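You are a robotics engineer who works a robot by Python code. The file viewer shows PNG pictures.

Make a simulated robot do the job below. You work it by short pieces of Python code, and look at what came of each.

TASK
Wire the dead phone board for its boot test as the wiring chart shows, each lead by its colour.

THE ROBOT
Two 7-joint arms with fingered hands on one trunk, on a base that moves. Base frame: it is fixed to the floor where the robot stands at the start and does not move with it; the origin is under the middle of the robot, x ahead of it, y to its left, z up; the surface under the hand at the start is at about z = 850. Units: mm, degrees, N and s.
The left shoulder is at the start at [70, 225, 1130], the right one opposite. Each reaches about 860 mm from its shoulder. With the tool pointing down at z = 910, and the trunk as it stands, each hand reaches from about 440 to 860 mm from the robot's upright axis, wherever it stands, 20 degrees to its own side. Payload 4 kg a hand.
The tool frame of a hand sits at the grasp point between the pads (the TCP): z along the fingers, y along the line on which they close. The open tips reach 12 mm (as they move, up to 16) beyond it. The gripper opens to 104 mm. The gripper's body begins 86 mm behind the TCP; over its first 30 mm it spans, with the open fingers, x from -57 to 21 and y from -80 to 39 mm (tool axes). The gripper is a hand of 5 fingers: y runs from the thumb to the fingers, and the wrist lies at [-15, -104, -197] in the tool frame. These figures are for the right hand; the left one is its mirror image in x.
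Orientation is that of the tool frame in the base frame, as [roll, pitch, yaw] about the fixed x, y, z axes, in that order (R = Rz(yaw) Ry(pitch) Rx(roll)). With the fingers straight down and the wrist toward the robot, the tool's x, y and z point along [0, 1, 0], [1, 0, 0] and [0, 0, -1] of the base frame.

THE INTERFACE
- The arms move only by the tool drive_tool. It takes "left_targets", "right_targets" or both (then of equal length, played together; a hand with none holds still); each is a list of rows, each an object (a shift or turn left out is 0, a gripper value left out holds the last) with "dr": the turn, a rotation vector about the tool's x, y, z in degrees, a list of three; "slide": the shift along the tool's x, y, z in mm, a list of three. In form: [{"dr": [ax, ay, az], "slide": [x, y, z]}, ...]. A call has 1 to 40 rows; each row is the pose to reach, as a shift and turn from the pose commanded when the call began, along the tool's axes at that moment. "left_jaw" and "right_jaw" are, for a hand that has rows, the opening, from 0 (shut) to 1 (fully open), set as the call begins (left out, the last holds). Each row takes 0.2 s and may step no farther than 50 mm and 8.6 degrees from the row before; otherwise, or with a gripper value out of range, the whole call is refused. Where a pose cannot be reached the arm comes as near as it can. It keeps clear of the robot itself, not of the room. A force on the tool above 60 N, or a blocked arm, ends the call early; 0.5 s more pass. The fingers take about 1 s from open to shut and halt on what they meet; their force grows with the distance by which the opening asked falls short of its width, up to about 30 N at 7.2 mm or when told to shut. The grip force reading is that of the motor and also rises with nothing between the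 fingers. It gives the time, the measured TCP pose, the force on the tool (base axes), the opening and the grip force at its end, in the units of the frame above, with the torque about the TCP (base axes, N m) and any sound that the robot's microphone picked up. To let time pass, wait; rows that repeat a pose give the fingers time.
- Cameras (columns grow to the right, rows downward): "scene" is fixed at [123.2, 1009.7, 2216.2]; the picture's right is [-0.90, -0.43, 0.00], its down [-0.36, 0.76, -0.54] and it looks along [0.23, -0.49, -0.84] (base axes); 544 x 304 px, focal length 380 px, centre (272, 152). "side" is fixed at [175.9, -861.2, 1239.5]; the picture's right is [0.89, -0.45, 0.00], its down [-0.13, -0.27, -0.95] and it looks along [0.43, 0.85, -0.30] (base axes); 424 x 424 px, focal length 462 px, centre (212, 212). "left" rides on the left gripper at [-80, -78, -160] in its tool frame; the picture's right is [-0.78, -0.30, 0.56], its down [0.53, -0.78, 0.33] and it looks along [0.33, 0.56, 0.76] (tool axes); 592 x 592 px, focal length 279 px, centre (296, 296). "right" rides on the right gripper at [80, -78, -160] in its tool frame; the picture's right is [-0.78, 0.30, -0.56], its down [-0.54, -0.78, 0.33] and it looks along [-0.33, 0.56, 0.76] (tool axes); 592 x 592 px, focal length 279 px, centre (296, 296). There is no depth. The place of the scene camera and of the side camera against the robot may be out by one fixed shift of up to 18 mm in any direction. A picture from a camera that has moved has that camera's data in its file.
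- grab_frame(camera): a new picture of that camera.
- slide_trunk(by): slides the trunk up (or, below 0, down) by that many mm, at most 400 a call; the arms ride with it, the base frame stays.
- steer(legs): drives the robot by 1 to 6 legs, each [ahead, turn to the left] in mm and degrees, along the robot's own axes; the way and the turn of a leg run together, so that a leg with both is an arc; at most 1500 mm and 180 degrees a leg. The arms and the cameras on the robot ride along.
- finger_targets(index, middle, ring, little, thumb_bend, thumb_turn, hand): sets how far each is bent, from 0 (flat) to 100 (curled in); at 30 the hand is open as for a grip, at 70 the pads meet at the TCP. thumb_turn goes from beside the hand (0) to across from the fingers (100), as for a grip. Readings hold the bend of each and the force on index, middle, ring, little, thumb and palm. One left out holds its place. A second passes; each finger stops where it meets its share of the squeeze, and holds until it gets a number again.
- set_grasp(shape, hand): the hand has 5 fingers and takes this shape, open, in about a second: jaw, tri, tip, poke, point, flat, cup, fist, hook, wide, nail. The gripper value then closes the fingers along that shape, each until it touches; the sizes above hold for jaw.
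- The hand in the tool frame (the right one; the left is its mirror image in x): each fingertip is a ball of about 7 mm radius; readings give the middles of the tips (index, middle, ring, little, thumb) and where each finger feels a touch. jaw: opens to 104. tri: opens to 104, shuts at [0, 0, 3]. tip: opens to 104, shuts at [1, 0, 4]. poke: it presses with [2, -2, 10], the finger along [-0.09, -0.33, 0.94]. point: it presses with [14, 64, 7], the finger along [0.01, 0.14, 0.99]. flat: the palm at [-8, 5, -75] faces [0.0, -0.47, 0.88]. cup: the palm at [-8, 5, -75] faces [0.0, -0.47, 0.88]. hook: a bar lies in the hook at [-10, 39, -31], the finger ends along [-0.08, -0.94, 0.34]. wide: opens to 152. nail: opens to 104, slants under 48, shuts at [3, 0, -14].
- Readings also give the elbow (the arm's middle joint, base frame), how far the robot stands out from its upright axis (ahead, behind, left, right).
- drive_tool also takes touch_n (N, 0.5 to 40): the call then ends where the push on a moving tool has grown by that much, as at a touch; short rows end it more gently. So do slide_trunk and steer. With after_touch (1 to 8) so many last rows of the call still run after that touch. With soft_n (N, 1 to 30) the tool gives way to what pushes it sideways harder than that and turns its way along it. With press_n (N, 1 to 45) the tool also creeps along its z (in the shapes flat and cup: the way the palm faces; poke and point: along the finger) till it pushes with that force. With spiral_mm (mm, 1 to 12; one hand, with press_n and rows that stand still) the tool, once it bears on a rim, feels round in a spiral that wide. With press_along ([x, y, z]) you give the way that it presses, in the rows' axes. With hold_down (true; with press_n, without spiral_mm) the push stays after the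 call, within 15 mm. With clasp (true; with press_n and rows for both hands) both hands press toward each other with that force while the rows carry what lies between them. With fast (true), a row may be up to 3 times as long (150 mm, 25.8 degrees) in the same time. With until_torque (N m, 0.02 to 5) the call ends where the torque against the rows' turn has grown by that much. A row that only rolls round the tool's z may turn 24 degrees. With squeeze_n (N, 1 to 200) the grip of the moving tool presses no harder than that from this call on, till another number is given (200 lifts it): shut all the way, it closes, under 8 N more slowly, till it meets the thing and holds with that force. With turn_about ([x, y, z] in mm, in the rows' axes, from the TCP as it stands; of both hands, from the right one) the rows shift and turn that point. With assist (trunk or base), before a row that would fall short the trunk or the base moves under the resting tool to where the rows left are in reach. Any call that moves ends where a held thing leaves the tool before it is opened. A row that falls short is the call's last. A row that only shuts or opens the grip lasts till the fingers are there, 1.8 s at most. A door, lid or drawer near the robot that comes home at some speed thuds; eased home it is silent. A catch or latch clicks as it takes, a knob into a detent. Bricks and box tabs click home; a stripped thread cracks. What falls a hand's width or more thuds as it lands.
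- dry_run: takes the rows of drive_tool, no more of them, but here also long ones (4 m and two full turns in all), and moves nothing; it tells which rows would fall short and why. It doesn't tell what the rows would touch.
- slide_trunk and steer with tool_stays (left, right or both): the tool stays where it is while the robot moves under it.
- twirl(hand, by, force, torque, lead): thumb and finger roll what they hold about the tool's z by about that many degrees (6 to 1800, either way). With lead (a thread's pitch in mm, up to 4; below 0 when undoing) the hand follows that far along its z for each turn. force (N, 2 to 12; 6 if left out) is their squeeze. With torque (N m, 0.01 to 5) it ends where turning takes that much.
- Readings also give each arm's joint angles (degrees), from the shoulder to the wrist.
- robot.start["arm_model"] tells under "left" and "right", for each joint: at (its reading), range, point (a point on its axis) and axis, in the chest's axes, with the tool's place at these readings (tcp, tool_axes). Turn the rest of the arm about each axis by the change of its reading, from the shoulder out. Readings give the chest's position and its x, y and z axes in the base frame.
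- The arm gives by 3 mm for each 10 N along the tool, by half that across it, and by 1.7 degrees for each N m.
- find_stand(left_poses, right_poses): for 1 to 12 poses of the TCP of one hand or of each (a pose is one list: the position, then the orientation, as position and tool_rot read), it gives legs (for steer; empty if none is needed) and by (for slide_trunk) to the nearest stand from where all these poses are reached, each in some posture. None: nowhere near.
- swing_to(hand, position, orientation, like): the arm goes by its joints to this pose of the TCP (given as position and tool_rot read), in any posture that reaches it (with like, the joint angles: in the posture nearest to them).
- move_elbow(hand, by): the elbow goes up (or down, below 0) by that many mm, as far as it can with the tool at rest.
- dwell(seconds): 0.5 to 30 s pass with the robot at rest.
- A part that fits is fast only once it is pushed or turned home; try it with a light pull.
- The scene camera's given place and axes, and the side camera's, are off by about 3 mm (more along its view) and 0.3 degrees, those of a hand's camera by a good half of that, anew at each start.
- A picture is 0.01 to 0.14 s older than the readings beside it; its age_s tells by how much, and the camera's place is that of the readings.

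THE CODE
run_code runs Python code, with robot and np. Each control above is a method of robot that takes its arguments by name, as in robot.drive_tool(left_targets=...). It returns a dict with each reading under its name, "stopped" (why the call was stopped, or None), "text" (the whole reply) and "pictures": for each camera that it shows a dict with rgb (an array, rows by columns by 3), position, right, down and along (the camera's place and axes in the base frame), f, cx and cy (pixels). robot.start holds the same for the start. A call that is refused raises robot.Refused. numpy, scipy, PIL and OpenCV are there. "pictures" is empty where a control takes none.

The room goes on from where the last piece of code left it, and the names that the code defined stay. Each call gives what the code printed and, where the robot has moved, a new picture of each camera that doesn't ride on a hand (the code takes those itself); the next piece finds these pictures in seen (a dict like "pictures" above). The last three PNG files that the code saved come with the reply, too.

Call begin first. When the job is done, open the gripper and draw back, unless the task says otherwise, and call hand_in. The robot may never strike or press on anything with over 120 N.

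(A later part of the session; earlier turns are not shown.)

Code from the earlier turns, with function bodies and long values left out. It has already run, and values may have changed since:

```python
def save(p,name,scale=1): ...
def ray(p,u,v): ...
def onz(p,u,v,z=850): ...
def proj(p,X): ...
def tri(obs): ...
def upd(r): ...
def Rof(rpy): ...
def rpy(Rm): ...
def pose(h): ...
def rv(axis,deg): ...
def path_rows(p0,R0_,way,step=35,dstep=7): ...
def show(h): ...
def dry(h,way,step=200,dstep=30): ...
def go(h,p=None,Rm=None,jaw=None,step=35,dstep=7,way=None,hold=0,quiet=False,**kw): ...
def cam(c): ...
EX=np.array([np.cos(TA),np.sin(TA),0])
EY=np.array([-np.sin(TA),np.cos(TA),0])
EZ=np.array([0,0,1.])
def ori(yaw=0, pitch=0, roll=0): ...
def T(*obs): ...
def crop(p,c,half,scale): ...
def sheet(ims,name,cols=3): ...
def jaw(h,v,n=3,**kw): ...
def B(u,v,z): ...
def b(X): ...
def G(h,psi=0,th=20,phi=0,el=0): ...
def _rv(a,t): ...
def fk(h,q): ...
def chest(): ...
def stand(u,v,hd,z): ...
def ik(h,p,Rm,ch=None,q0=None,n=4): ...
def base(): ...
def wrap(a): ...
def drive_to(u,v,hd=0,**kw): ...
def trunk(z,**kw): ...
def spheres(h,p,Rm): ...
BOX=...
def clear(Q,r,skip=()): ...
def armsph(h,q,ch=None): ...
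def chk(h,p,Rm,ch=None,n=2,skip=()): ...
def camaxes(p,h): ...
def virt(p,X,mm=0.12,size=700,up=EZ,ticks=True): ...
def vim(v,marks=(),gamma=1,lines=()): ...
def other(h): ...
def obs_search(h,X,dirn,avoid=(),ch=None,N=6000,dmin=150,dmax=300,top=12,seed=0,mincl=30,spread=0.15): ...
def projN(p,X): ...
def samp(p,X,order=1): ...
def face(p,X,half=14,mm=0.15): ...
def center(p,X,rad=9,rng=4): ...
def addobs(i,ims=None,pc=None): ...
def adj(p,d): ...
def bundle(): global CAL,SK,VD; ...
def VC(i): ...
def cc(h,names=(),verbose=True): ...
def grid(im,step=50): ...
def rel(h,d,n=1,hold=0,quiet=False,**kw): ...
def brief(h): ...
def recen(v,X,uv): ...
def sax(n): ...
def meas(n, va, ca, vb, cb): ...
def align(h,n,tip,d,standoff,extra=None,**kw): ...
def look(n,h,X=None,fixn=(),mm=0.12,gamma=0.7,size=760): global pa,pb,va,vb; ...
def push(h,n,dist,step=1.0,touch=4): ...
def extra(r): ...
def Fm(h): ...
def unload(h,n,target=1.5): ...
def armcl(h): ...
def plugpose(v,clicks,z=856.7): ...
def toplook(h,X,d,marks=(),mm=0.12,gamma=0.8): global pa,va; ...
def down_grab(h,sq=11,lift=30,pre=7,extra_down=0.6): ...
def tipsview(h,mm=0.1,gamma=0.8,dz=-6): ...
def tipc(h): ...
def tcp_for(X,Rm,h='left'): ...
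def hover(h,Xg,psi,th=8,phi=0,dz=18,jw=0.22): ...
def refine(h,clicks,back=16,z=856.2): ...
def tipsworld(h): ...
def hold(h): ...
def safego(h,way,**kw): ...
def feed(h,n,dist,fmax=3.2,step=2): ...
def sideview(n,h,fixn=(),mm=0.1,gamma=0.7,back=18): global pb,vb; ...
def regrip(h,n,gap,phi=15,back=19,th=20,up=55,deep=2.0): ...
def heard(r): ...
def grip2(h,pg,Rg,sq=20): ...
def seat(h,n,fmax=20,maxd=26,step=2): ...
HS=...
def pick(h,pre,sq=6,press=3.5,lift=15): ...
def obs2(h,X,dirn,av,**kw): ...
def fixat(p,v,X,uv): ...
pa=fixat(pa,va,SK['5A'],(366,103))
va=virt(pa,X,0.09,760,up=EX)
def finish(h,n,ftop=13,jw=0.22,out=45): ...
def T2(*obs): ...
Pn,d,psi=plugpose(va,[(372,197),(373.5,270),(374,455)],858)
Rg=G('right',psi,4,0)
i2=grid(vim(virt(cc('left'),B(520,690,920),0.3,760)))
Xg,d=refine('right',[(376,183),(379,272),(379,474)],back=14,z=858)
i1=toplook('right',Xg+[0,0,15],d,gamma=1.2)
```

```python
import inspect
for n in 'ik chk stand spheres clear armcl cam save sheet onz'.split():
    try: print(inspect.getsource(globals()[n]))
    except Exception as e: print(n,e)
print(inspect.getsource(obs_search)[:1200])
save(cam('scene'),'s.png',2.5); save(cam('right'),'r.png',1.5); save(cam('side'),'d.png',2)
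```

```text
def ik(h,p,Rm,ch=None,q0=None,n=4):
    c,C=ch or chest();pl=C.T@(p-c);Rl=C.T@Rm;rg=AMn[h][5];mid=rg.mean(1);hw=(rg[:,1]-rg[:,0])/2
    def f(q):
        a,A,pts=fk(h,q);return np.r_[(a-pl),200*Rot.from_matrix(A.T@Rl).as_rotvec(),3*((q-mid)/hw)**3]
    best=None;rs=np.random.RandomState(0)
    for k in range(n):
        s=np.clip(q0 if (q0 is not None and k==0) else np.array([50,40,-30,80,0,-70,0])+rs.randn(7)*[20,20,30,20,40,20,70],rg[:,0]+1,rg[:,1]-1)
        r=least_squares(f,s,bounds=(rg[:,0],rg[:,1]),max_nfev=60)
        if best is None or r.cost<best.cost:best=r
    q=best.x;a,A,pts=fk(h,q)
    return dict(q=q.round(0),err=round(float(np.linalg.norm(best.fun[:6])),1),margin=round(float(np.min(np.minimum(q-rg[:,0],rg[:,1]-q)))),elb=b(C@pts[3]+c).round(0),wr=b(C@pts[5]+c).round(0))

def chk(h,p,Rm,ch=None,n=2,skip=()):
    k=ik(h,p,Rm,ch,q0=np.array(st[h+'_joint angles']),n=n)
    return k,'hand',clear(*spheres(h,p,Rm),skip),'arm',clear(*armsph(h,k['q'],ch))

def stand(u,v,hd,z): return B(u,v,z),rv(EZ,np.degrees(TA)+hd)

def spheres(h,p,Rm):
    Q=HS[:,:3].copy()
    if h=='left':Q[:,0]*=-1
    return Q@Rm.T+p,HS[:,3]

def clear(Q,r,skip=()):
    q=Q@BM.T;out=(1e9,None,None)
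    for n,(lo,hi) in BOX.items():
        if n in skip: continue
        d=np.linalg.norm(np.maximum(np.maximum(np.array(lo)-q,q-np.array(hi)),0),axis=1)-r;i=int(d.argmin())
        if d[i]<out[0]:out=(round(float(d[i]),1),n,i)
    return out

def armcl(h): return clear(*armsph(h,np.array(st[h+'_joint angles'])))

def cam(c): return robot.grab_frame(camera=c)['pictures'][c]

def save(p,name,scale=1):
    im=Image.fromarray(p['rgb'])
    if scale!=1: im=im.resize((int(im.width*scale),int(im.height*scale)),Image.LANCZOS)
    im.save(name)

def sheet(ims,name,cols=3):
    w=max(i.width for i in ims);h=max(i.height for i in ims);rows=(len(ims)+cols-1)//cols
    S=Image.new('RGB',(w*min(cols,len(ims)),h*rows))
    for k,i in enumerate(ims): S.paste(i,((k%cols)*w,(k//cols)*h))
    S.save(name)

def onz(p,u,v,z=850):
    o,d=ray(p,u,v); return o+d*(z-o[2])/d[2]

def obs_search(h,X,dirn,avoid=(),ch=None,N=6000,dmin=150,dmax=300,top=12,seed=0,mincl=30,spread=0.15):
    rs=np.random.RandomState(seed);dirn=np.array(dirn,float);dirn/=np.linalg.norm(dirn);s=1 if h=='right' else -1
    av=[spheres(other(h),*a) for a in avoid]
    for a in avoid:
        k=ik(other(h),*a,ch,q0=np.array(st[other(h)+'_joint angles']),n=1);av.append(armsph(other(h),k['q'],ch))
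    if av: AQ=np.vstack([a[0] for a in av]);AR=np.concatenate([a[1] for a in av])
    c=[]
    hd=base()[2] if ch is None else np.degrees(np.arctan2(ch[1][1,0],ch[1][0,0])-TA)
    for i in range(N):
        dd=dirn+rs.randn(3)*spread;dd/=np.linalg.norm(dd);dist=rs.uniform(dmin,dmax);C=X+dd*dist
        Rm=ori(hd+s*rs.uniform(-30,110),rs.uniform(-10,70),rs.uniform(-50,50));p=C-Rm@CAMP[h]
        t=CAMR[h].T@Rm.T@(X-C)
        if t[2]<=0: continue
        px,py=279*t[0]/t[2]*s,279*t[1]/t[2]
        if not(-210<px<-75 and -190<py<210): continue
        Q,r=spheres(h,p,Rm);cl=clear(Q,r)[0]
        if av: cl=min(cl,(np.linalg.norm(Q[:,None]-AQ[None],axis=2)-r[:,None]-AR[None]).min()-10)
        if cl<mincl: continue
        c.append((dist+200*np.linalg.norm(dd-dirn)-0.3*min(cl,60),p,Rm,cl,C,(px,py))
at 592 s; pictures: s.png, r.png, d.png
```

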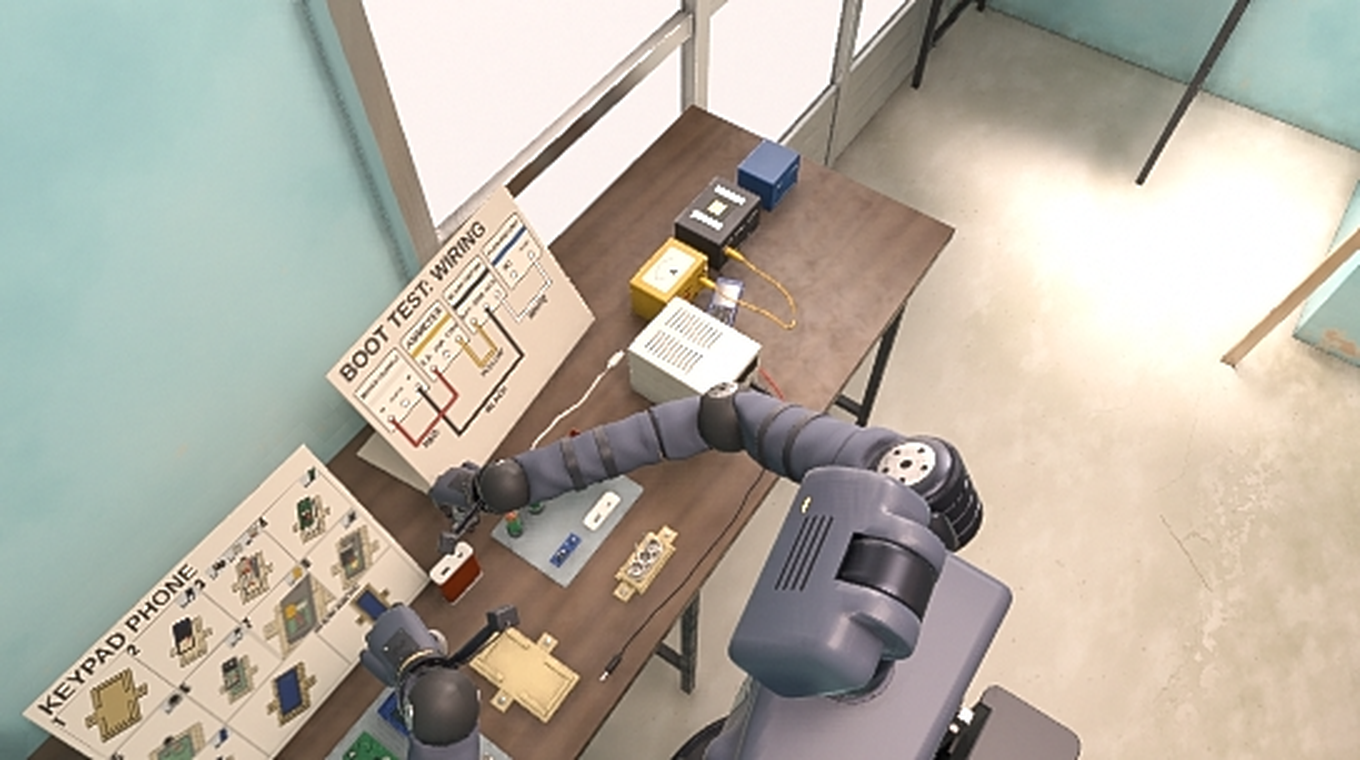

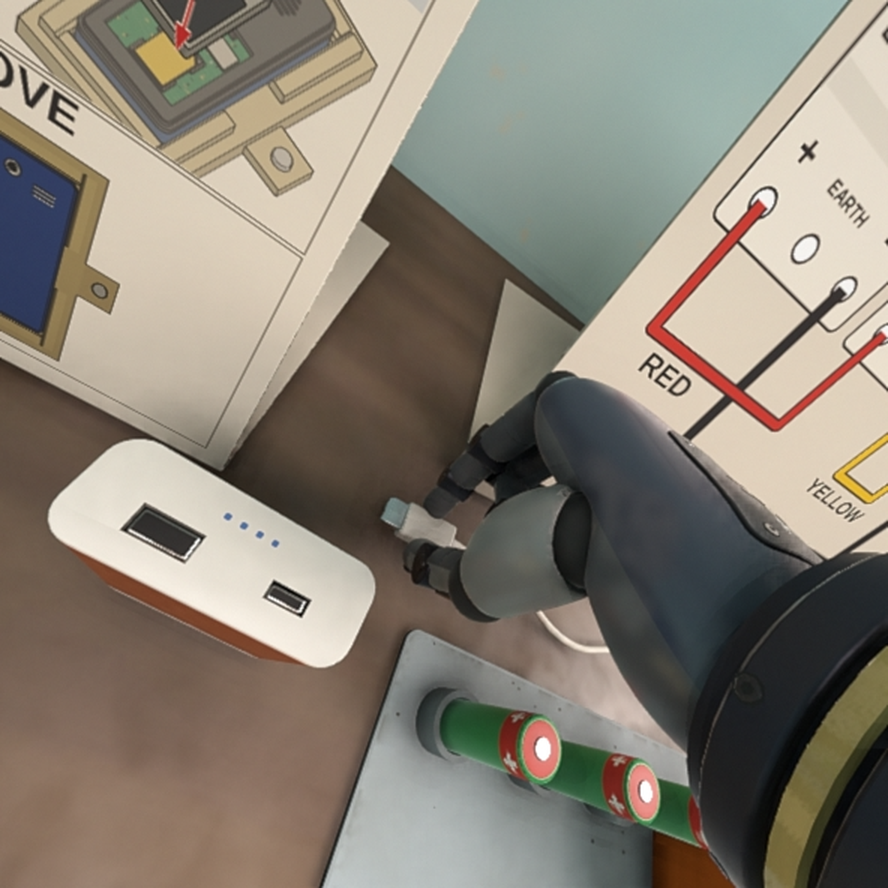

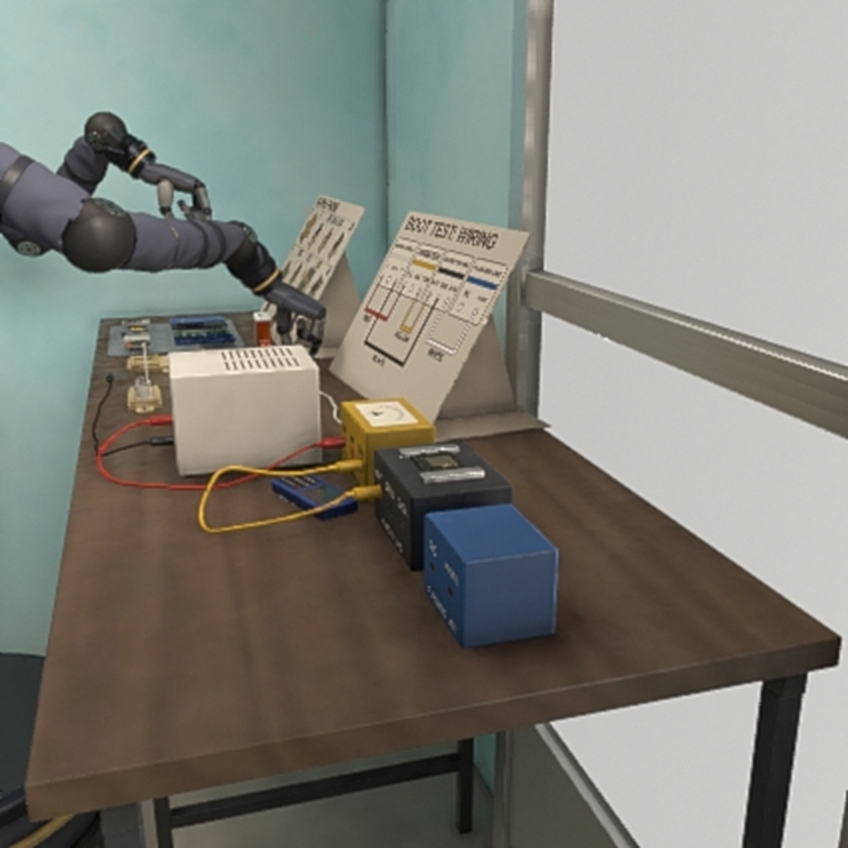

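```python
way=[(B(562,705,930),G('right',90,4,0)),(B(556,660,1030),G('right',90,5,-8)),(B(555,590,1130),G('right',90,6,-15))]
for w in way: print(chk('right',*w))
safego('right',way,step=15,dstep=3,hold=1); hold('right'); print(Fm('right'))
save(cam('right'),'r.png',1.2)
```

```text
({'q': array([ 61.,  18., -75.,  77.,  31., -67.,  65.]), 'err': 0.0, 'margin': 41, 'elb': array([ 271.,  428., 1142.]), 'wr': array([ 458.,  676., 1126.])}, 'hand', (31.3, 'bat2', 1), 'arm', (120.7, 'supply', 0))
({'q': array([ 69.,  30., -77.,  95.,  33., -71.,  70.]), 'err': 0.0, 'margin': 44, 'elb': array([ 266.,  362., 1192.]), 'wr': array([ 425.,  628., 1209.])}, 'hand', (97.8, 'bat2', 0), 'arm', (158.4, 'supply', 0))
({'q': array([ 78.,  44., -75., 106.,  40., -69.,  67.]), 'err': 0.0, 'margin': 38, 'elb': array([ 237.,  296., 1246.]), 'wr': array([ 404.,  555., 1291.])}, 'hand', (157.3, 'chartb18', 4), 'arm', (220.0, 'supply', 0))
right pos [645.4, 488.1, 1128.7] rot [164.7, -5.9, 81.9] F [-0.4, -0.1, -0.3] gap 9.7 grip 5.7 ff [6.4, 0.1, 0.0, 0.0, 6.3, 0.0] q [68.5, 41.1, -62.0, 106.2, 36.1, -74.2, 60.7] elb [283.6, 263.7, 1203.4] t 597.2 stop None
   err [-0.2 -1.1 -1.3] 0.3
   armcl (181.6, 'supply', 0)
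   gap 9.7 grip 5.7 ff 6.4 6.3 [0.9, 12.5, 4.4] [-1.4, -14.5, 3.0] [[-0.4, 8.1, 3.8], None, None, None, [-1.0, -9.0, 5.3]]
[ 0.1 -0.1 -0.3]
at 597 s; pictures: scene, side, r.png
```

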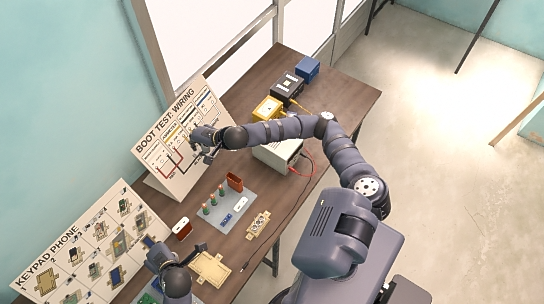

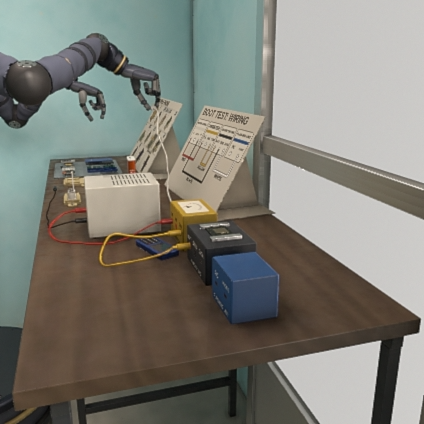

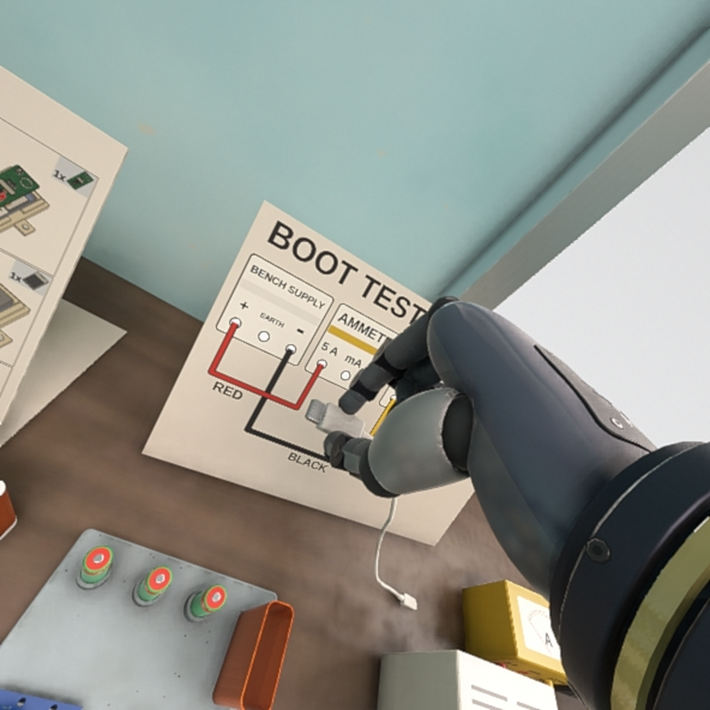

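```python
def gripview(h,mm=0.1):
    p=cc(h);p0,R0_=pose(h);v=virt(p,p0+R0_@np.array([0,0,4.]),mm,600,up=R0_@np.array([-1.,0,0]) if False else EZ);return grid(vim(v,gamma=0.8))
g1=gripview('right')
trunk(1440); hold('right')
way=[(B(555,530,1330),G('right',90,6,-22))]
for w in way: print(chk('right',*w))
safego('right',way,step=10,dstep=2,hold=1); hold('right'); print(Fm('right'))
sheet([g1,gripview('right')],'a.png')
save(cam('right'),'r.png',1.2)
```

```text
trunk [ -83.7  733.7    0.3 1440. ] None
   gap 9.9 grip 6.2 ff 6.5 6.3 [0.9, 12.5, 4.4] [0.1, -14.6, 3.0] [[1.2, 8.6, 4.0], None, None, None, [-0.2, -8.0, 5.2]]
({'q': array([ 78.,  53., -69., 110.,  40., -65.,  62.]), 'err': 0.0, 'margin': 34, 'elb': array([ 198.,  257., 1402.]), 'wr': array([ 385.,  495., 1471.])}, 'hand', (252.4, 'wall', 9), 'arm', (381.0, 'supply', 0))
right pos [633.7, 427.8, 1330.7] rot [157.8, -5.5, 82.5] F [0.3, 0.6, 0.0] gap 8.4 grip 6.0 ff [5.6, 0.0, 0.0, 0.2, 5.0, 0.0] q [68.9, 50.6, -57.1, 110.4, 38.3, -69.3, 56.5] elb [241.2, 229.1, 1369.3] t 604.1 stop None
   err [-1.9 -2.2  0.7] 0.2
   armcl (350.0, 'supply', 0)
   gap 8.4 grip 6.0 ff 5.6 5.0 [0.5, 10.8, 3.7] [0.5, -13.9, 3.7] [[1.2, 6.4, 4.6], None, None, None, [0.2, -9.0, 6.4]]
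[ 0.1 -0.1 -0.3]
at 605 s; pictures: scene, side, a.png, r.png
```

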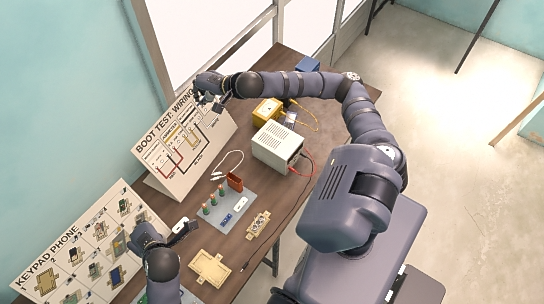

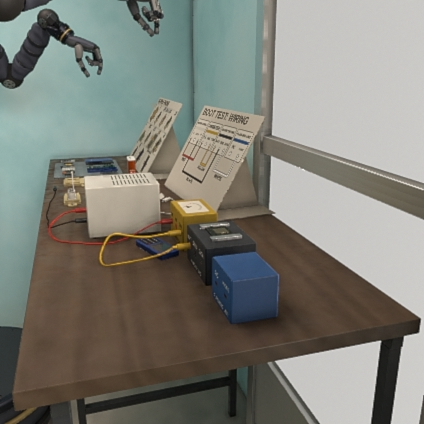

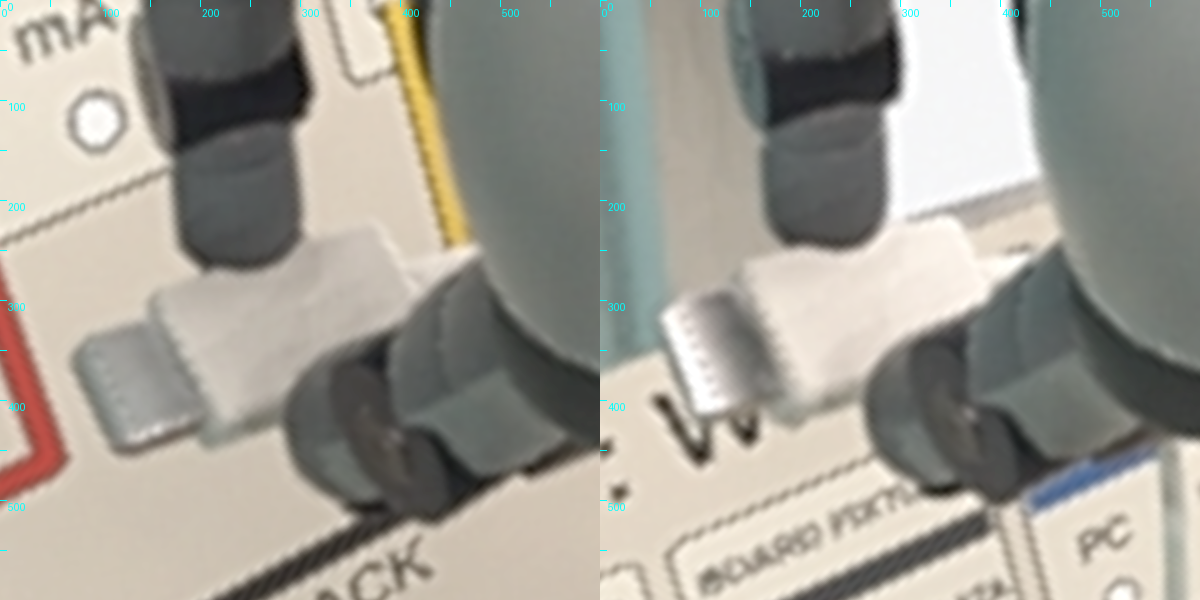

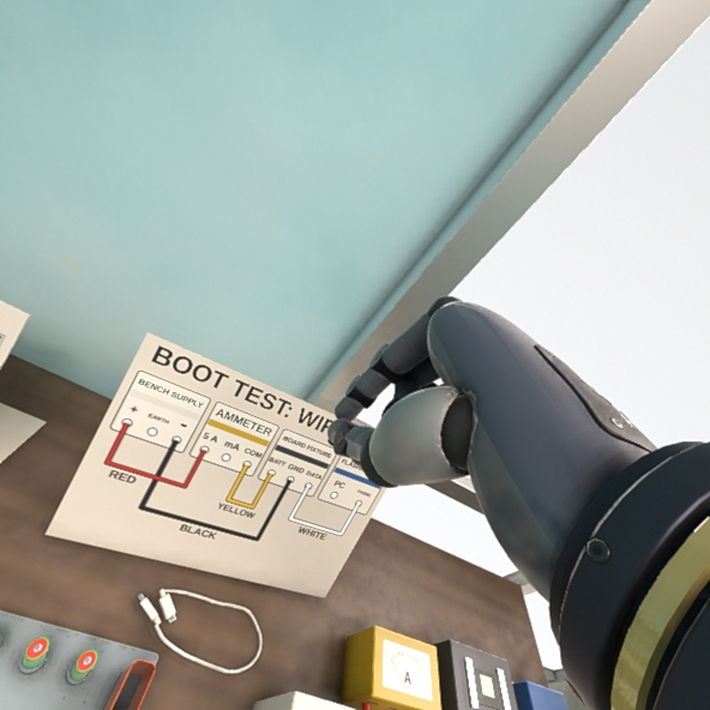

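```python
r=upd(robot.dwell(seconds=0.5));print(heard(r));hold('right')
p=cc('right');X=onz(p,160/1.2,610/1.2,855);print(b(X))
v=virt(p,X+B(0,-60,0),0.35,800,up=EX);grid(vim(v,gamma=0.8)).save('a.png')
save(cam('scene'),'s.png',2.5)
```

```text
[]
   gap 0.0 grip 5.9 ff 0.1 0.0 [0.5, 5.8, 3.2] [0.2, -4.8, 3.7] [[1.2, 6.4, 4.6], None, None, None, [0.2, -9.0, 6.4]]
[568.3 527.  855. ]
at 606 s; pictures: scene, side, a.png, s.png
```

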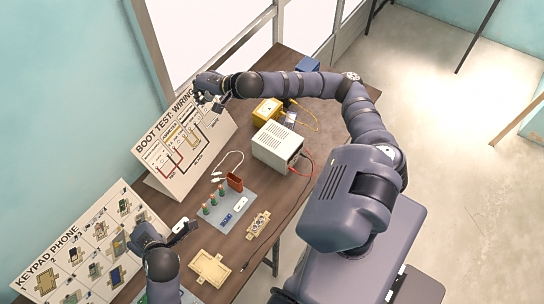

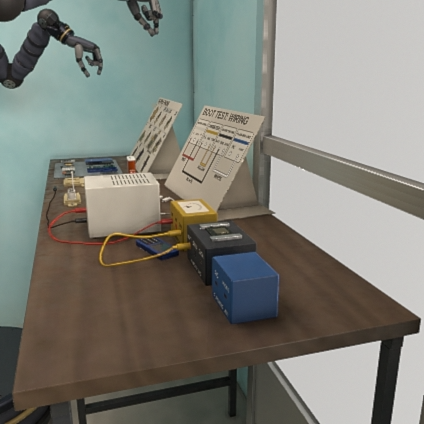

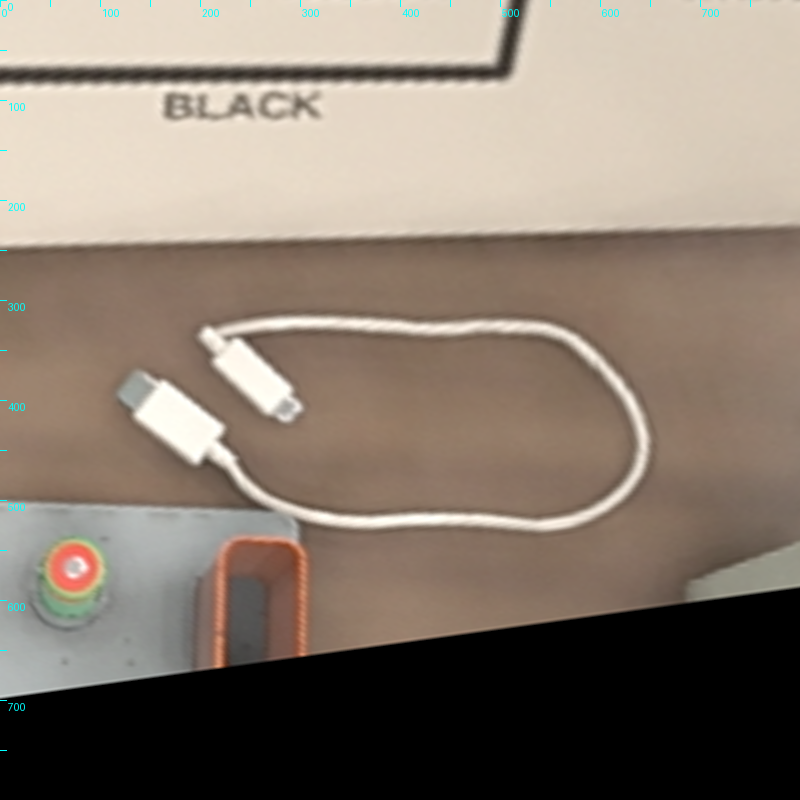

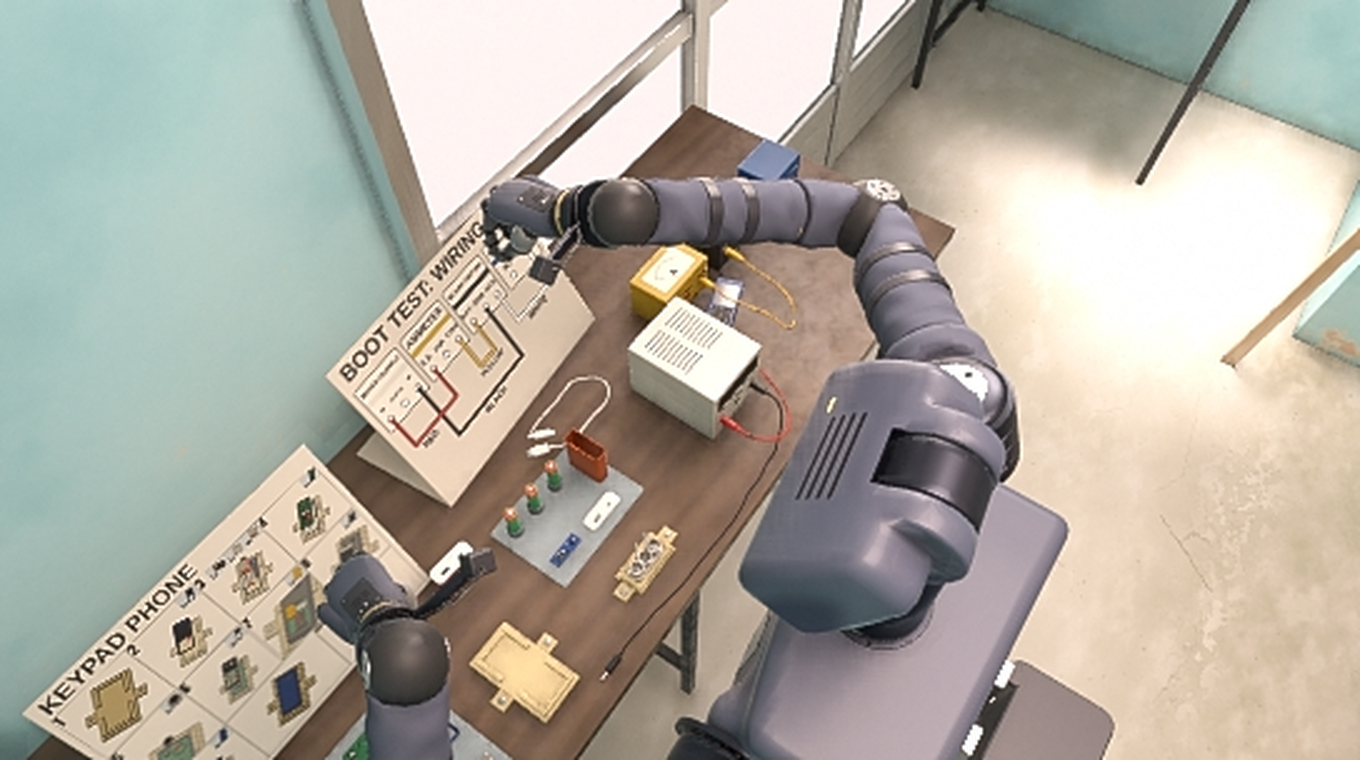

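```python
print(HS)
PA,dA,psiA=plugpose(v,[(127,381),(147,396),(212,446)],856)
PC_,dC,psiC=plugpose(v,[(296,416),(281,402),(222,347)],855)
for nm,cl in dict(case_corner=(305,545),case_l=(222,545),bat0=(74,567)).items(): print(nm,b(onz(v,*cl,945 if 'case' in nm else 922)))
XgA=PA[1]-dA*14;XgA[2]=856
XgC=PC_[1]-dC*12;XgC[2]=856
ch=stand(-83,732,0,1290)
for th in (8,0,-8,-15):
    Rg=G('right',psiA,th,0);pg=XgA-Rg@np.array([2.6,0,-14.6]);print('R/A',th,chk('right',pg,Rg,ch,skip=('table','tray')))
for th in (8,0):
    Rg=G('left',psiA-180,th,0);pg=XgA-Rg@np.array([-2.8,0,-14.6]);print('L/A rev',th,chk('left',pg,Rg,ch,skip=('table','tray')))
    Rg=G('left',psiC,th,0);pg=XgC-Rg@np.array([-2.8,0,-14.6]);print('L/C',th,chk('left',pg,Rg,ch,skip=('table','tray')))
```

```text
[[   0.   -15.     3.     8. ]
 [   0.   -27.   -17.     8.5]
 [   0.   -42.   -50.    13. ]
 [   0.   -45.   -80.    20. ]
 [   1.    14.     4.     7.5]
 [   3.    22.   -11.     7.5]
 [   6.    31.   -37.     8.5]
 [   9.    30.   -57.     9. ]
 [  12.    27.   -78.    12. ]
 [  -9.    30.   -23.     8. ]
 [  -9.     4.   -28.     8. ]
 [ -27.    26.   -25.     8. ]
 [ -26.    -2.   -32.     8. ]
 [ -44.    18.   -32.     8. ]
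 [ -36.    -3.   -40.     8. ]
 [ -47.    18.   -80.    12. ]
 [ -15.   -10.  -105.    35. ]
 [ -15.   -45.  -130.    38. ]
 [ -15.   -68.  -150.    42. ]
 [ -15.  -104.  -197.    52. ]
 [  80.   -78.  -160.    20. ]
 [  50.   -80.  -165.     8. ]]
pts [[570.0, 561.6, 856.0], [565.1, 554.7, 856.0], [548.7, 532.2, 856.0]] psi 54.0
pts [[560.7, 503.4, 855.0], [565.4, 508.7, 855.0], [583.9, 529.5, 855.0]] psi -131.6
case_corner [502.  513.6 945. ]
case_l [501.3 537.6 945. ]
bat0 [496.9 578.5 922. ]
R/A 8 ({'q': array([ 41.,  24., -56.,  76.,  11., -72.,  85.]), 'err': 0.0, 'margin': 43, 'elb': array([ 199.,  386., 1067.]), 'wr': array([ 447.,  570., 1034.])}, 'hand', (-15.9, 'case', 16), 'arm', (44.0, 'case', 4))
R/A 0 ({'q': array([ 49.,  23., -67.,  71.,  16., -77.,  86.]), 'err': 0.0, 'margin': 38, 'elb': array([ 228.,  394., 1093.]), 'wr': array([ 462.,  590., 1039.])}, 'hand', (-8.5, 'case', 16), 'arm', (55.2, 'case', 4))
R/A -8 ({'q': array([ 56.,  20., -76.,  65.,  22., -81.,  85.]), 'err': 0.0, 'margin': 34, 'elb': array([ 251.,  412., 1115.]), 'wr': array([ 477.,  611., 1039.])}, 'hand', (-2.7, 'bat0', 3), 'arm', (66.0, 'bat1', 4))
R/A -15 ({'q': array([ 59.,  16., -81.,  59.,  25., -84.,  83.]), 'err': 0.0, 'margin': 31, 'elb': array([ 265.,  435., 1127.]), 'wr': array([ 490.,  629., 1037.])}, 'hand', (1.9, 'bat0', 3), 'arm', (60.5, 'bat1', 4))
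L/A rev 8 ({'q': array([ 63., -23., -88.,  12.,  80., -30.,  -0.]), 'err': 10.5, 'margin': 0, 'elb': array([ 250.,  809., 1155.]), 'wr': array([ 485.,  646., 1035.])}, 'hand', (-5.9, 'chartb1', 13), 'arm', (60.7, 'bat1', 4))
L/C 8 ({'q': array([ 63., -23., -89.,  13.,  85., -27.,  -7.]), 'err': 35.5, 'margin': 0, 'elb': array([ 250.,  809., 1155.]), 'wr': array([ 483.,  641., 1036.])}, 'hand', (-8.0, 'chartm1', 13), 'arm', (60.8, 'bat1', 4))
L/A rev 0 ({'q': array([ 62., -23., -89.,  17.,  62., -31.,  13.]), 'err': 9.5, 'margin': 0, 'elb': array([ 249.,  809., 1154.]), 'wr': array([ 473.,  627., 1039.])}, 'hand', (-4.9, 'bat0', 3), 'arm', (59.0, 'bat1', 4))
L/C 0 ({'q': array([ 63., -23., -90.,  17.,  68., -27.,   5.]), 'err': 33.1, 'margin': 0, 'elb': array([ 250.,  809., 1154.]), 'wr': array([ 472.,  626., 1039.])}, 'hand', (-4.6, 'chartm1', 13), 'arm', (65.6, 'bat1', 4))
at 606 s; pictures: none, as the robot has not moved
```

```python
for cl in [(0,247),(400,238),(790,228)]: print('foot',b(onz(v,*cl,851)))
BOX['case']=([430,510,850],[504,541,945])
NT={'right':np.array([2.6,0,-14.6]),'left':np.array([-2.8,0,-14.6])}
def gp(h,Xg,psi,th,phi):
    Rg=G(h,psi,th,phi);return Xg-Rg@NT[h],Rg
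for th in (0,-8,-15):
  for phi in (0,-6,-12):
    print('R/A',th,phi,clear(*spheres('right',*gp('right',XgA,psiA,th,phi)),skip=('table','tray')),
      'R/Arev',clear(*spheres('right',*gp('right',XgA,psiA+180,th,phi)),skip=('table','tray')),
      'R/C',clear(*spheres('right',*gp('right',XgC,psiC+360,th,phi)),skip=('table','tray')),
      'L/C',clear(*spheres('left',*gp('left',XgC,psiC,th,phi)),skip=('table','tray')))
for s in [(-83,732,0,1290),(-83,600,0,1350),(-83,450,0,1350),(-83,300,20,1350),(-83,450,20,1400)]:
    ch=stand(*s)
    print(s,chk('right',*gp('right',XgA,psiA+180,8,0),ch,n=4,skip=('table','tray')))
```

```text
foot [616.3 606.1 851. ]
foot [629.  465.9 851. ]
foot [643.2 315.2 851. ]
R/A 0 0 (-8.0, 'bat0', 3) R/Arev (8.7, 'chartm15', 19) R/C (-1.1, 'chartm15', 19) L/C (-4.6, 'chartm1', 13)
R/A 0 -6 (-13.4, 'bat0', 3) R/Arev (-10.1, 'chartm14', 19) R/C (-19.2, 'chartm15', 19) L/C (-2.5, 'chartm1', 13)
R/A 0 -12 (-18.3, 'bat0', 3) R/Arev (-29.4, 'chartm14', 19) R/C (-36.2, 'chartm15', 19) L/C (-0.5, 'chartm1', 13)
R/A -8 0 (-2.7, 'bat0', 3) R/Arev (8.7, 'case', 8) R/C (8.4, 'chartb1', 13) L/C (-1.2, 'chartm1', 11)
R/A -8 -6 (-8.1, 'bat0', 3) R/Arev (2.7, 'chartm14', 19) R/C (-4.4, 'chartm14', 19) L/C (0.5, 'chartm1', 11)
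R/A -8 -12 (-12.9, 'bat0', 3) R/Arev (-16.0, 'chartm13', 19) R/C (-22.5, 'chartm14', 19) L/C (-3.8, 'case', 17)
R/A -15 0 (1.9, 'bat0', 3) R/Arev (4.0, 'case', 8) R/C (8.7, 'chartm0', 1) L/C (0.5, 'case', 17)
R/A -15 -6 (-3.3, 'bat0', 3) R/Arev (9.1, 'case', 8) R/C (7.2, 'chartm13', 19) L/C (-9.0, 'case', 17)
R/A -15 -12 (-8.1, 'bat0', 3) R/Arev (-6.1, 'chartm13', 19) R/C (-10.9, 'chartm13', 19) L/C (-15.9, 'case', 17)
(-83, 732, 0, 1290) ({'q': array([  68.,    2.,  -61.,    7.,   76.,  -93., -140.]), 'err': 56.7, 'margin': 5, 'elb': array([ 296.,  511., 1174.]), 'wr': array([ 588.,  515., 1066.])}, 'hand', (-6.3, 'chartm15', 19), 'arm', (71.6, 'chartb15', 4))
(-83, 600, 0, 1350) ({'q': array([  63.,   -8.,  -67.,    7.,   83.,  -80., -132.]), 'err': 81.4, 'margin': 5, 'elb': array([ 280.,  436., 1210.]), 'wr': array([ 556.,  495., 1080.])}, 'hand', (-6.3, 'chartm15', 19), 'arm', (90.3, 'case', 4))
(-83, 450, 0, 1350) ({'q': array([  61.,  -19.,  -42.,    7.,   58.,  -72., -124.]), 'err': 110.1, 'margin': 4, 'elb': array([ 263.,  345., 1214.]), 'wr': array([ 523.,  459., 1087.])}, 'hand', (-6.3, 'chartm15', 19), 'arm', (93.7, 'supply', 4))
(-83, 300, 20, 1350) ({'q': array([  62.,  -11.,  -33.,    7.,   58.,  -68., -116.]), 'err': 104.2, 'margin': 5, 'elb': array([ 308.,  281., 1212.]), 'wr': array([ 541.,  440., 1082.])}, 'hand', (-6.3, 'chartm15', 19), 'arm', (88.1, 'supply', 4))
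(-83, 450, 20, 1400) ({'q': array([  57.,   -1.,  -31.,    7.,   56.,  -74., -126.]), 'err': 75.5, 'margin': 5, 'elb': array([ 323.,  374., 1234.]), 'wr': array([ 570.,  480., 1079.])}, 'hand', (-6.3, 'chartm15', 19), 'arm', (99.2, 'chartm14', 4))
at 606 s; pictures: none, as the robot has not moved
```

```python
ch=stand(-83,600,0,1290)
for u_,v_ in [(545,450),(550,460),(555,440),(560,450)]:
    print(u_,v_,[clear(*spheres('right',*gp('right',B(u_,v_,856),90,th,0)),skip=('table','tray')) for th in (8,4,0)])
def tp(h,X,psi,th=0,phi=0):
    Rg=G(h,psi,th,phi);return X-Rg@np.array([0.3,0.5,3.5]),Rg
Xs=PA[1]-dA*14;Xs[2]=865.5;print(b(Xs))
for ps in (125,135,145,155):
  for th in (0,-10,10):
    print(ps,th,[clear(*spheres('right',*tp('right',X,ps+dp,th)),skip=('table','tray')) for X,dp in ((Xs,0),(B(555,500,865.5),25),(B(552,452,865.5),36))])
for s in [(-83,732,0,1290),(-83,600,0,1290),(-83,600,0,1350)]:
    ch=stand(*s)
    print(s,chk('right',*tp('right',Xs,140),ch,skip=('table','tray')),chk('right',*tp('right',B(552,452,865.5),176),ch,skip=('table','tray')),chk('right',*gp('right',B(552,452,856),90,8,0),ch,skip=('table','tray')),sep='\n   ')
```

```text
545 450 [(7.6, 'supply', 18), (17.2, 'supply', 18), (26.6, 'supply', 18)]
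550 460 [(17.3, 'supply', 18), (24.2, 'chartm0', 9), (24.3, 'chartm0', 9)]
555 440 [(-1.9, 'supply', 18), (7.6, 'supply', 18), (17.0, 'supply', 18)]
560 450 [(7.6, 'supply', 18), (14.3, 'chartm0', 9), (14.4, 'chartm0', 9)]
[556.8 543.4 865.5]
125 0 [(-3.8, 'case', 3), (22.5, 'chartm3', 13), (23.1, 'supply', 18)]
125 -10 [(-12.1, 'case', 3), (19.8, 'case', 16), (13.1, 'supply', 18)]
125 10 [(4.7, 'case', 3), (13.7, 'chartm2', 13), (15.4, 'chartm2', 13)]
135 0 [(1.3, 'case', 3), (22.1, 'chartm3', 13), (25.3, 'chartm2', 13)]
135 -10 [(-9.0, 'case', 3), (21.3, 'case', 16), (15.9, 'supply', 18)]
135 10 [(12.6, 'case', 3), (13.0, 'chartm2', 13), (16.1, 'chartm2', 13)]
145 0 [(7.6, 'case', 3), (22.9, 'chartm2', 13), (27.3, 'chartm2', 13)]
145 -10 [(-4.6, 'case', 3), (18.3, 'case', 8), (19.1, 'supply', 20)]
145 10 [(11.8, 'chartb2', 11), (13.5, 'chartm2', 13), (18.2, 'chartm2', 13)]
155 0 [(13.9, 'chartb2', 11), (24.7, 'chartm2', 13), (30.5, 'chartm2', 13)]
155 -10 [(1.0, 'case', 3), (13.3, 'case', 8), (18.7, 'supply', 20)]
155 10 [(8.4, 'chartb2', 11), (15.4, 'chartm2', 13), (21.7, 'chartm2', 13)]
(-83, 732, 0, 1290)
   ({'q': array([ 48.,  31., -52.,  64.,  73., -53., -35.]), 'err': 0.0, 'margin': 54, 'elb': array([ 211.,  350., 1104.]), 'wr': array([ 501.,  453., 1066.])}, 'hand', (4.2, 'case', 3), 'arm', (65.2, 'supply', 2))
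   ({'q': array([  61.,   23.,  -47.,   22.,   90.,  -80., -100.]), 'err': 0.2, 'margin': 20, 'elb': array([ 265.,  393., 1152.]), 'wr': array([ 560.,  346., 1066.])}, 'hand', (26.2, 'chartm2', 13), 'arm', (56.1, 'supply', 4))
   ({'q': array([ 38.,  40., -50.,  74.,  43., -45.,  30.]), 'err': 0.0, 'margin': 63, 'elb': array([ 160.,  307., 1092.]), 'wr': array([ 448.,  409., 1034.])}, 'hand', (9.6, 'supply', 18), 'arm', (19.8, 'supply', 4))
(-83, 600, 0, 1290)
   ({'q': array([ 53.,  20., -63.,  63.,  64., -49., -17.]), 'err': 0.0, 'margin': 43, 'elb': array([ 246.,  281., 1108.]), 'wr': array([ 501.,  453., 1066.])}, 'hand', (4.2, 'case', 3), 'arm', (59.2, 'supply', 3))
   ({'q': array([ 58.,  19., -55.,  39.,  91., -71., -81.]), 'err': 0.0, 'margin': 37, 'elb': array([ 262.,  285., 1131.]), 'wr': array([ 560.,  346., 1066.])}, 'hand', (26.2, 'chartm2', 13), 'arm', (58.6, 'supply', 4))
   ({'q': array([ 43.,  29., -59.,  76.,  29., -52.,  49.]), 'err': 0.0, 'margin': 52, 'elb': array([ 197.,  231., 1079.]), 'wr': array([ 448.,  409., 1034.])}, 'hand', (9.6, 'supply', 18), 'arm', (19.7, 'supply', 4))
(-83, 600, 0, 1350)
   ({'q': array([ 50.,  15., -63.,  52.,  67., -42., -26.]), 'err': 0.0, 'margin': 38, 'elb': array([ 240.,  307., 1148.]), 'wr': array([ 501.,  453., 1066.])}, 'hand', (4.2, 'case', 3), 'arm', (74.3, 'supply', 3))
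   ({'q': array([ 58.,   8., -44.,  16.,  83., -69., -97.]), 'err': 0.5, 'margin': 14, 'elb': array([ 274.,  343., 1189.]), 'wr': array([ 559.,  346., 1066.])}, 'hand', (26.2, 'chartm2', 13), 'arm', (57.1, 'supply', 4))
   ({'q': array([ 39.,  24., -58.,  66.,  26., -43.,  47.]), 'err': 0.0, 'margin': 47, 'elb': array([ 191.,  256., 1118.]), 'wr': array([ 448.,  409., 1034.])}, 'hand', (9.6, 'supply', 18), 'arm', (21.6, 'supply', 4))
at 606 s; pictures: none, as the robot has not moved
```

```python
r=upd(robot.steer(legs=[[0,-90],[170,0],[0,90]]));print(np.array(base()),r['stopped'])
trunk(1290)
Xs=PA[1]-dA*13;Xs[2]=865.5
ps,Rs=tp('right',Xs,150,3,4);print(chk('right',ps,Rs,skip=('table','tray')))
way=[(B(545,500,1080),G('right',120,4,0)),(ps+[0,0,90],Rs)]
for w in way: print(chk('right',*w))
safego('right',way,step=25,dstep=5,hold=1)
toplook('right',Xs-[0,0,7],EX,mm=0.25).save('a.png')
```

```text
[ -84.1  733.7    0.3 1440.1] stopped in leg 1: the held thing left the tool; the commanded pose is now the measured one
trunk [ -84.7  733.     0.3 1291.8] None
({'q': array([ 54.,  27., -54.,  52.,  82., -62., -50.]), 'err': 0.0, 'margin': 50, 'elb': array([ 237.,  376., 1122.]), 'wr': array([ 534.,  453., 1072.])}, 'hand', (9.6, 'chartb2', 11), 'arm', (81.4, 'supply', 3))
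({'q': array([ 72.,  50., -66.,  87.,  79., -62.,   5.]), 'err': 0.0, 'margin': 53, 'elb': array([ 204.,  267., 1230.]), 'wr': array([ 469.,  423., 1276.])}, 'hand', (128.0, 'case', 0), 'arm', (217.9, 'supply', 0))
({'q': array([ 62.,  33., -61.,  63.,  87., -66., -40.]), 'err': 0.0, 'margin': 49, 'elb': array([ 244.,  342., 1168.]), 'wr': array([ 534.,  453., 1162.])}, 'hand', (39.6, 'case', 0), 'arm', (135.9, 'supply', 1))
right pos [642.0, 442.6, 958.8] rot [-176.0, -3.2, 140.4] F [0.4, 0.3, 0.0] gap 0.0 grip 5.9 ff [0.0, 0.0, 0.0, 0.0, 0.1, 0.0] q [63.4, 34.0, -63.4, 63.3, 88.7, -64.9, -39.8] elb [299.4, 294.8, 1169.9] t 613.0 stop None
   err [ 1.4 -0.5 -0.2] 0.3
   armcl (141.4, 'supply', 1)
at 613 s; pictures: scene, side, a.png
```

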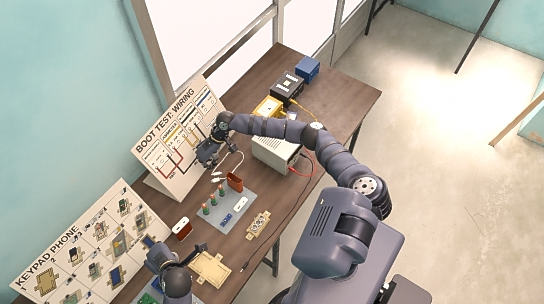

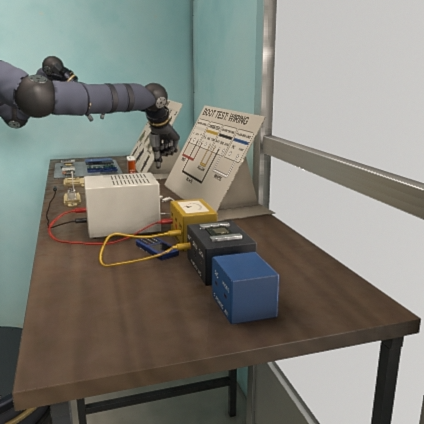

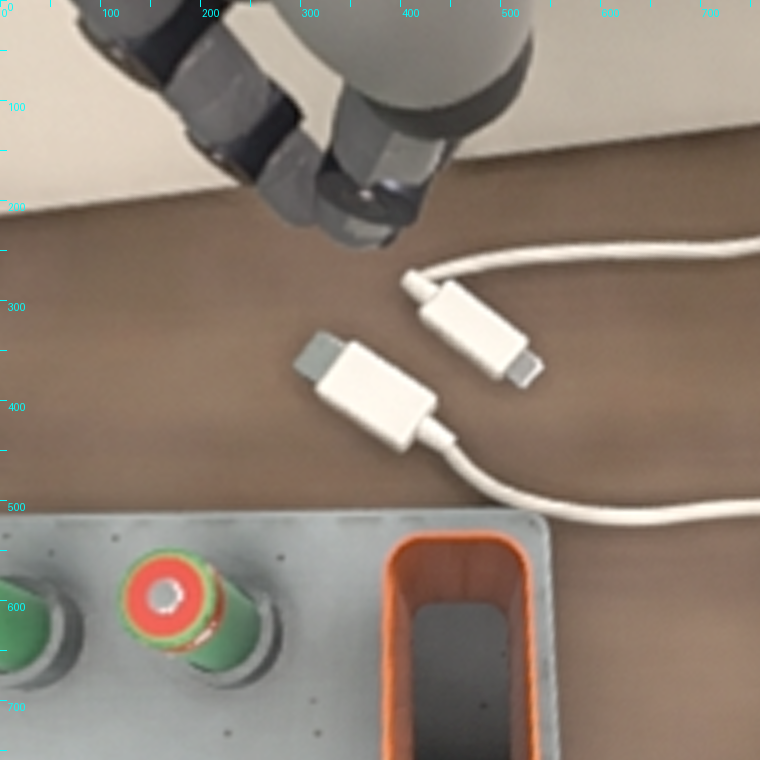

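```python
cA=np.array([onz(va,*c,858) for c in [(353,341),(437,398),(402,450),(316,390)]]);print([b(x) for x in cA],[np.linalg.norm(cA[i]-cA[i-1]).round(1) for i in range(4)])
sA=np.array([onz(va,*c,856.5) for c in [(322,332),(293,370)]]);print('shell',[b(x) for x in sA],np.linalg.norm(sA[0]-sA[1]))
cC=np.array([onz(va,*c,856.5) for c in [(450,281),(529,337),(499,378),(419,319)]]);print([b(x) for x in cC],[np.linalg.norm(cC[i]-cC[i-1]).round(1) for i in range(4)])
sC=np.array([onz(va,*c,855) for c in [(544,366),(524,389)]]);print('shell',[b(x) for x in sC],np.linalg.norm(sC[0]-sC[1]),np.linalg.norm(sC.mean(0)-cC[1:3].mean(0)))
Xs=cA.mean(0);Xs[2]=865.5;dA=(cA[0]+cA[3]-cA[1]-cA[2]);dA/=np.linalg.norm(dA);print(b(Xs),np.degrees(np.arctan2(b(dA)[1],b(dA)[0])))
safego('right',[(B(540,520,1090),G('right',130,4,0))],step=25,dstep=5,hold=1)
r=upd(robot.steer(legs=[[0,-90],[160,0],[0,90]]));print(np.array(base()),r['stopped'])
```

```text
[array([568.1, 551. , 858. ]), array([552.4, 529.9, 858. ]), array([539.2, 538.7, 858. ]), array([555.2, 560.2, 858. ])] [np.float64(15.9), np.float64(26.3), np.float64(15.8), np.float64(26.8)]
shell [array([571.4, 559.1, 856.5]), array([561.2, 566.4, 856.5])] 12.476006302825486
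[array([584.6, 526.1, 856.5]), array([568.5, 506.5, 856.5]), array([557.8, 514.4, 856.5]), array([574.2, 534.2, 856.5])] [np.float64(13.2), np.float64(25.3), np.float64(13.4), np.float64(25.8)]
shell [array([561.2, 503. , 855. ]), array([555.2, 508.2, 855. ])] 7.951704348630311 7.08200982075635
[553.7 544.9 865.5] 53.28257046212969
right pos [618.4, 424.4, 1090.0] rot [-179.8, -3.8, 119.9] F [-0.2, 0.3, 0.0] gap 0.0 grip 6.6 ff [0.1, 0.0, 0.0, 0.0, 0.0, 0.0] q [70.7, 47.3, -61.0, 86.2, 82.5, -66.9, -4.6] elb [260.2, 238.5, 1219.2] t 614.8 stop None
   err [-0.8  1.7  0. ] 0.6
   armcl (203.6, 'supply', 0)
[ -82.4  571.3    0.2 1287.6] None
at 624 s; pictures: scene, side
```

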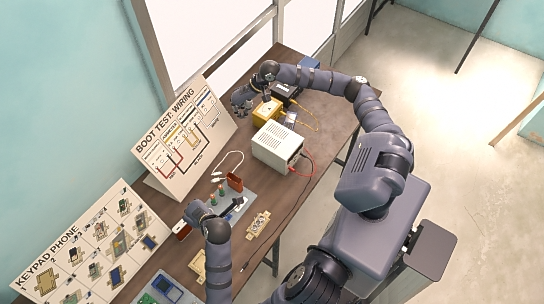

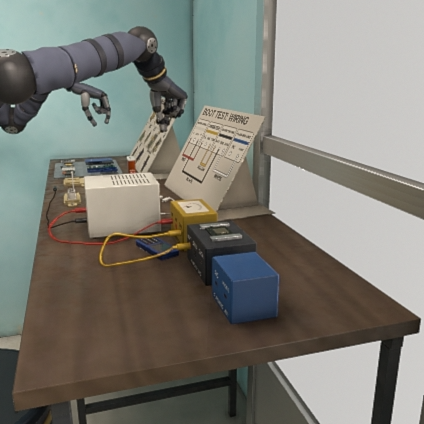

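```python
ps,Rs=tp('right',Xs,150,1,4);print(chk('right',ps,Rs,skip=('table','tray')))
way=[(B(552,520,1040),G('right',145,2,2)),(ps+[0,0,80],Rs)]
for w in way: print(chk('right',*w))
safego('right',way,step=25,dstep=5,hold=1)
go('right',ps+[0,0,18],Rs,step=10,hold=1,touch_n=2)
im=toplook('right',Xs-[0,0,7],EX,mm=0.2,marks=[Xs-[0,0,7.5]])
pl=cc('left');vl=virt(pl,Xs+[0,0,40],0.35,760)
sheet([im,grid(vim(vl,gamma=0.8))],'a.png')
```

```text
({'q': array([ 58.,  13., -67.,  54.,  73., -54., -30.]), 'err': 0.0, 'margin': 36, 'elb': array([ 268.,  289., 1122.]), 'wr': array([ 525.,  457., 1073.])}, 'hand', (12.2, 'case', 3), 'arm', (71.4, 'supply', 2))
({'q': array([ 73.,  26., -70.,  74.,  80., -63., -10.]), 'err': 0.0, 'margin': 49, 'elb': array([ 283.,  222., 1206.]), 'wr': array([ 514.,  428., 1240.])}, 'hand', (92.5, 'case', 0), 'arm', (169.1, 'supply', 0))
({'q': array([ 65.,  18., -69.,  64.,  76., -60., -21.]), 'err': 0.0, 'margin': 41, 'elb': array([ 282.,  264., 1159.]), 'wr': array([ 525.,  457., 1153.])}, 'hand', (34.3, 'case', 0), 'arm', (124.2, 'supply', 0))
right pos [635.7, 443.4, 949.0] rot [-176.0, -1.1, 140.3] F [-0.3, 0.3, -0.1] gap 0.0 grip 5.6 ff [0.0, 0.1, 0.0, 0.1, 0.0, 0.1] q [65.0, 18.3, -69.3, 64.3, 75.9, -59.3, -21.2] elb [321.2, 213.8, 1157.2] t 626.9 stop None
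   err [-1.3 -1.1 -0. ] 0.1
   armcl (124.9, 'supply', 0)
right pos [637.4, 446.6, 886.3] rot [-176.2, -1.1, 140.3] F [0.1, 0.3, -0.1] gap 0.0 grip 6.0 ff [0.1, 0.1, 0.0, 0.0, 0.1, 0.0] q [61.1, 15.2, -71.0, 56.7, 76.5, -53.2, -26.9] elb [317.2, 228.3, 1136.6] t 629.7 stop None
   err [ 0.4  2.1 -0.7] 0.2
at 630 s; pictures: scene, side, a.png
```

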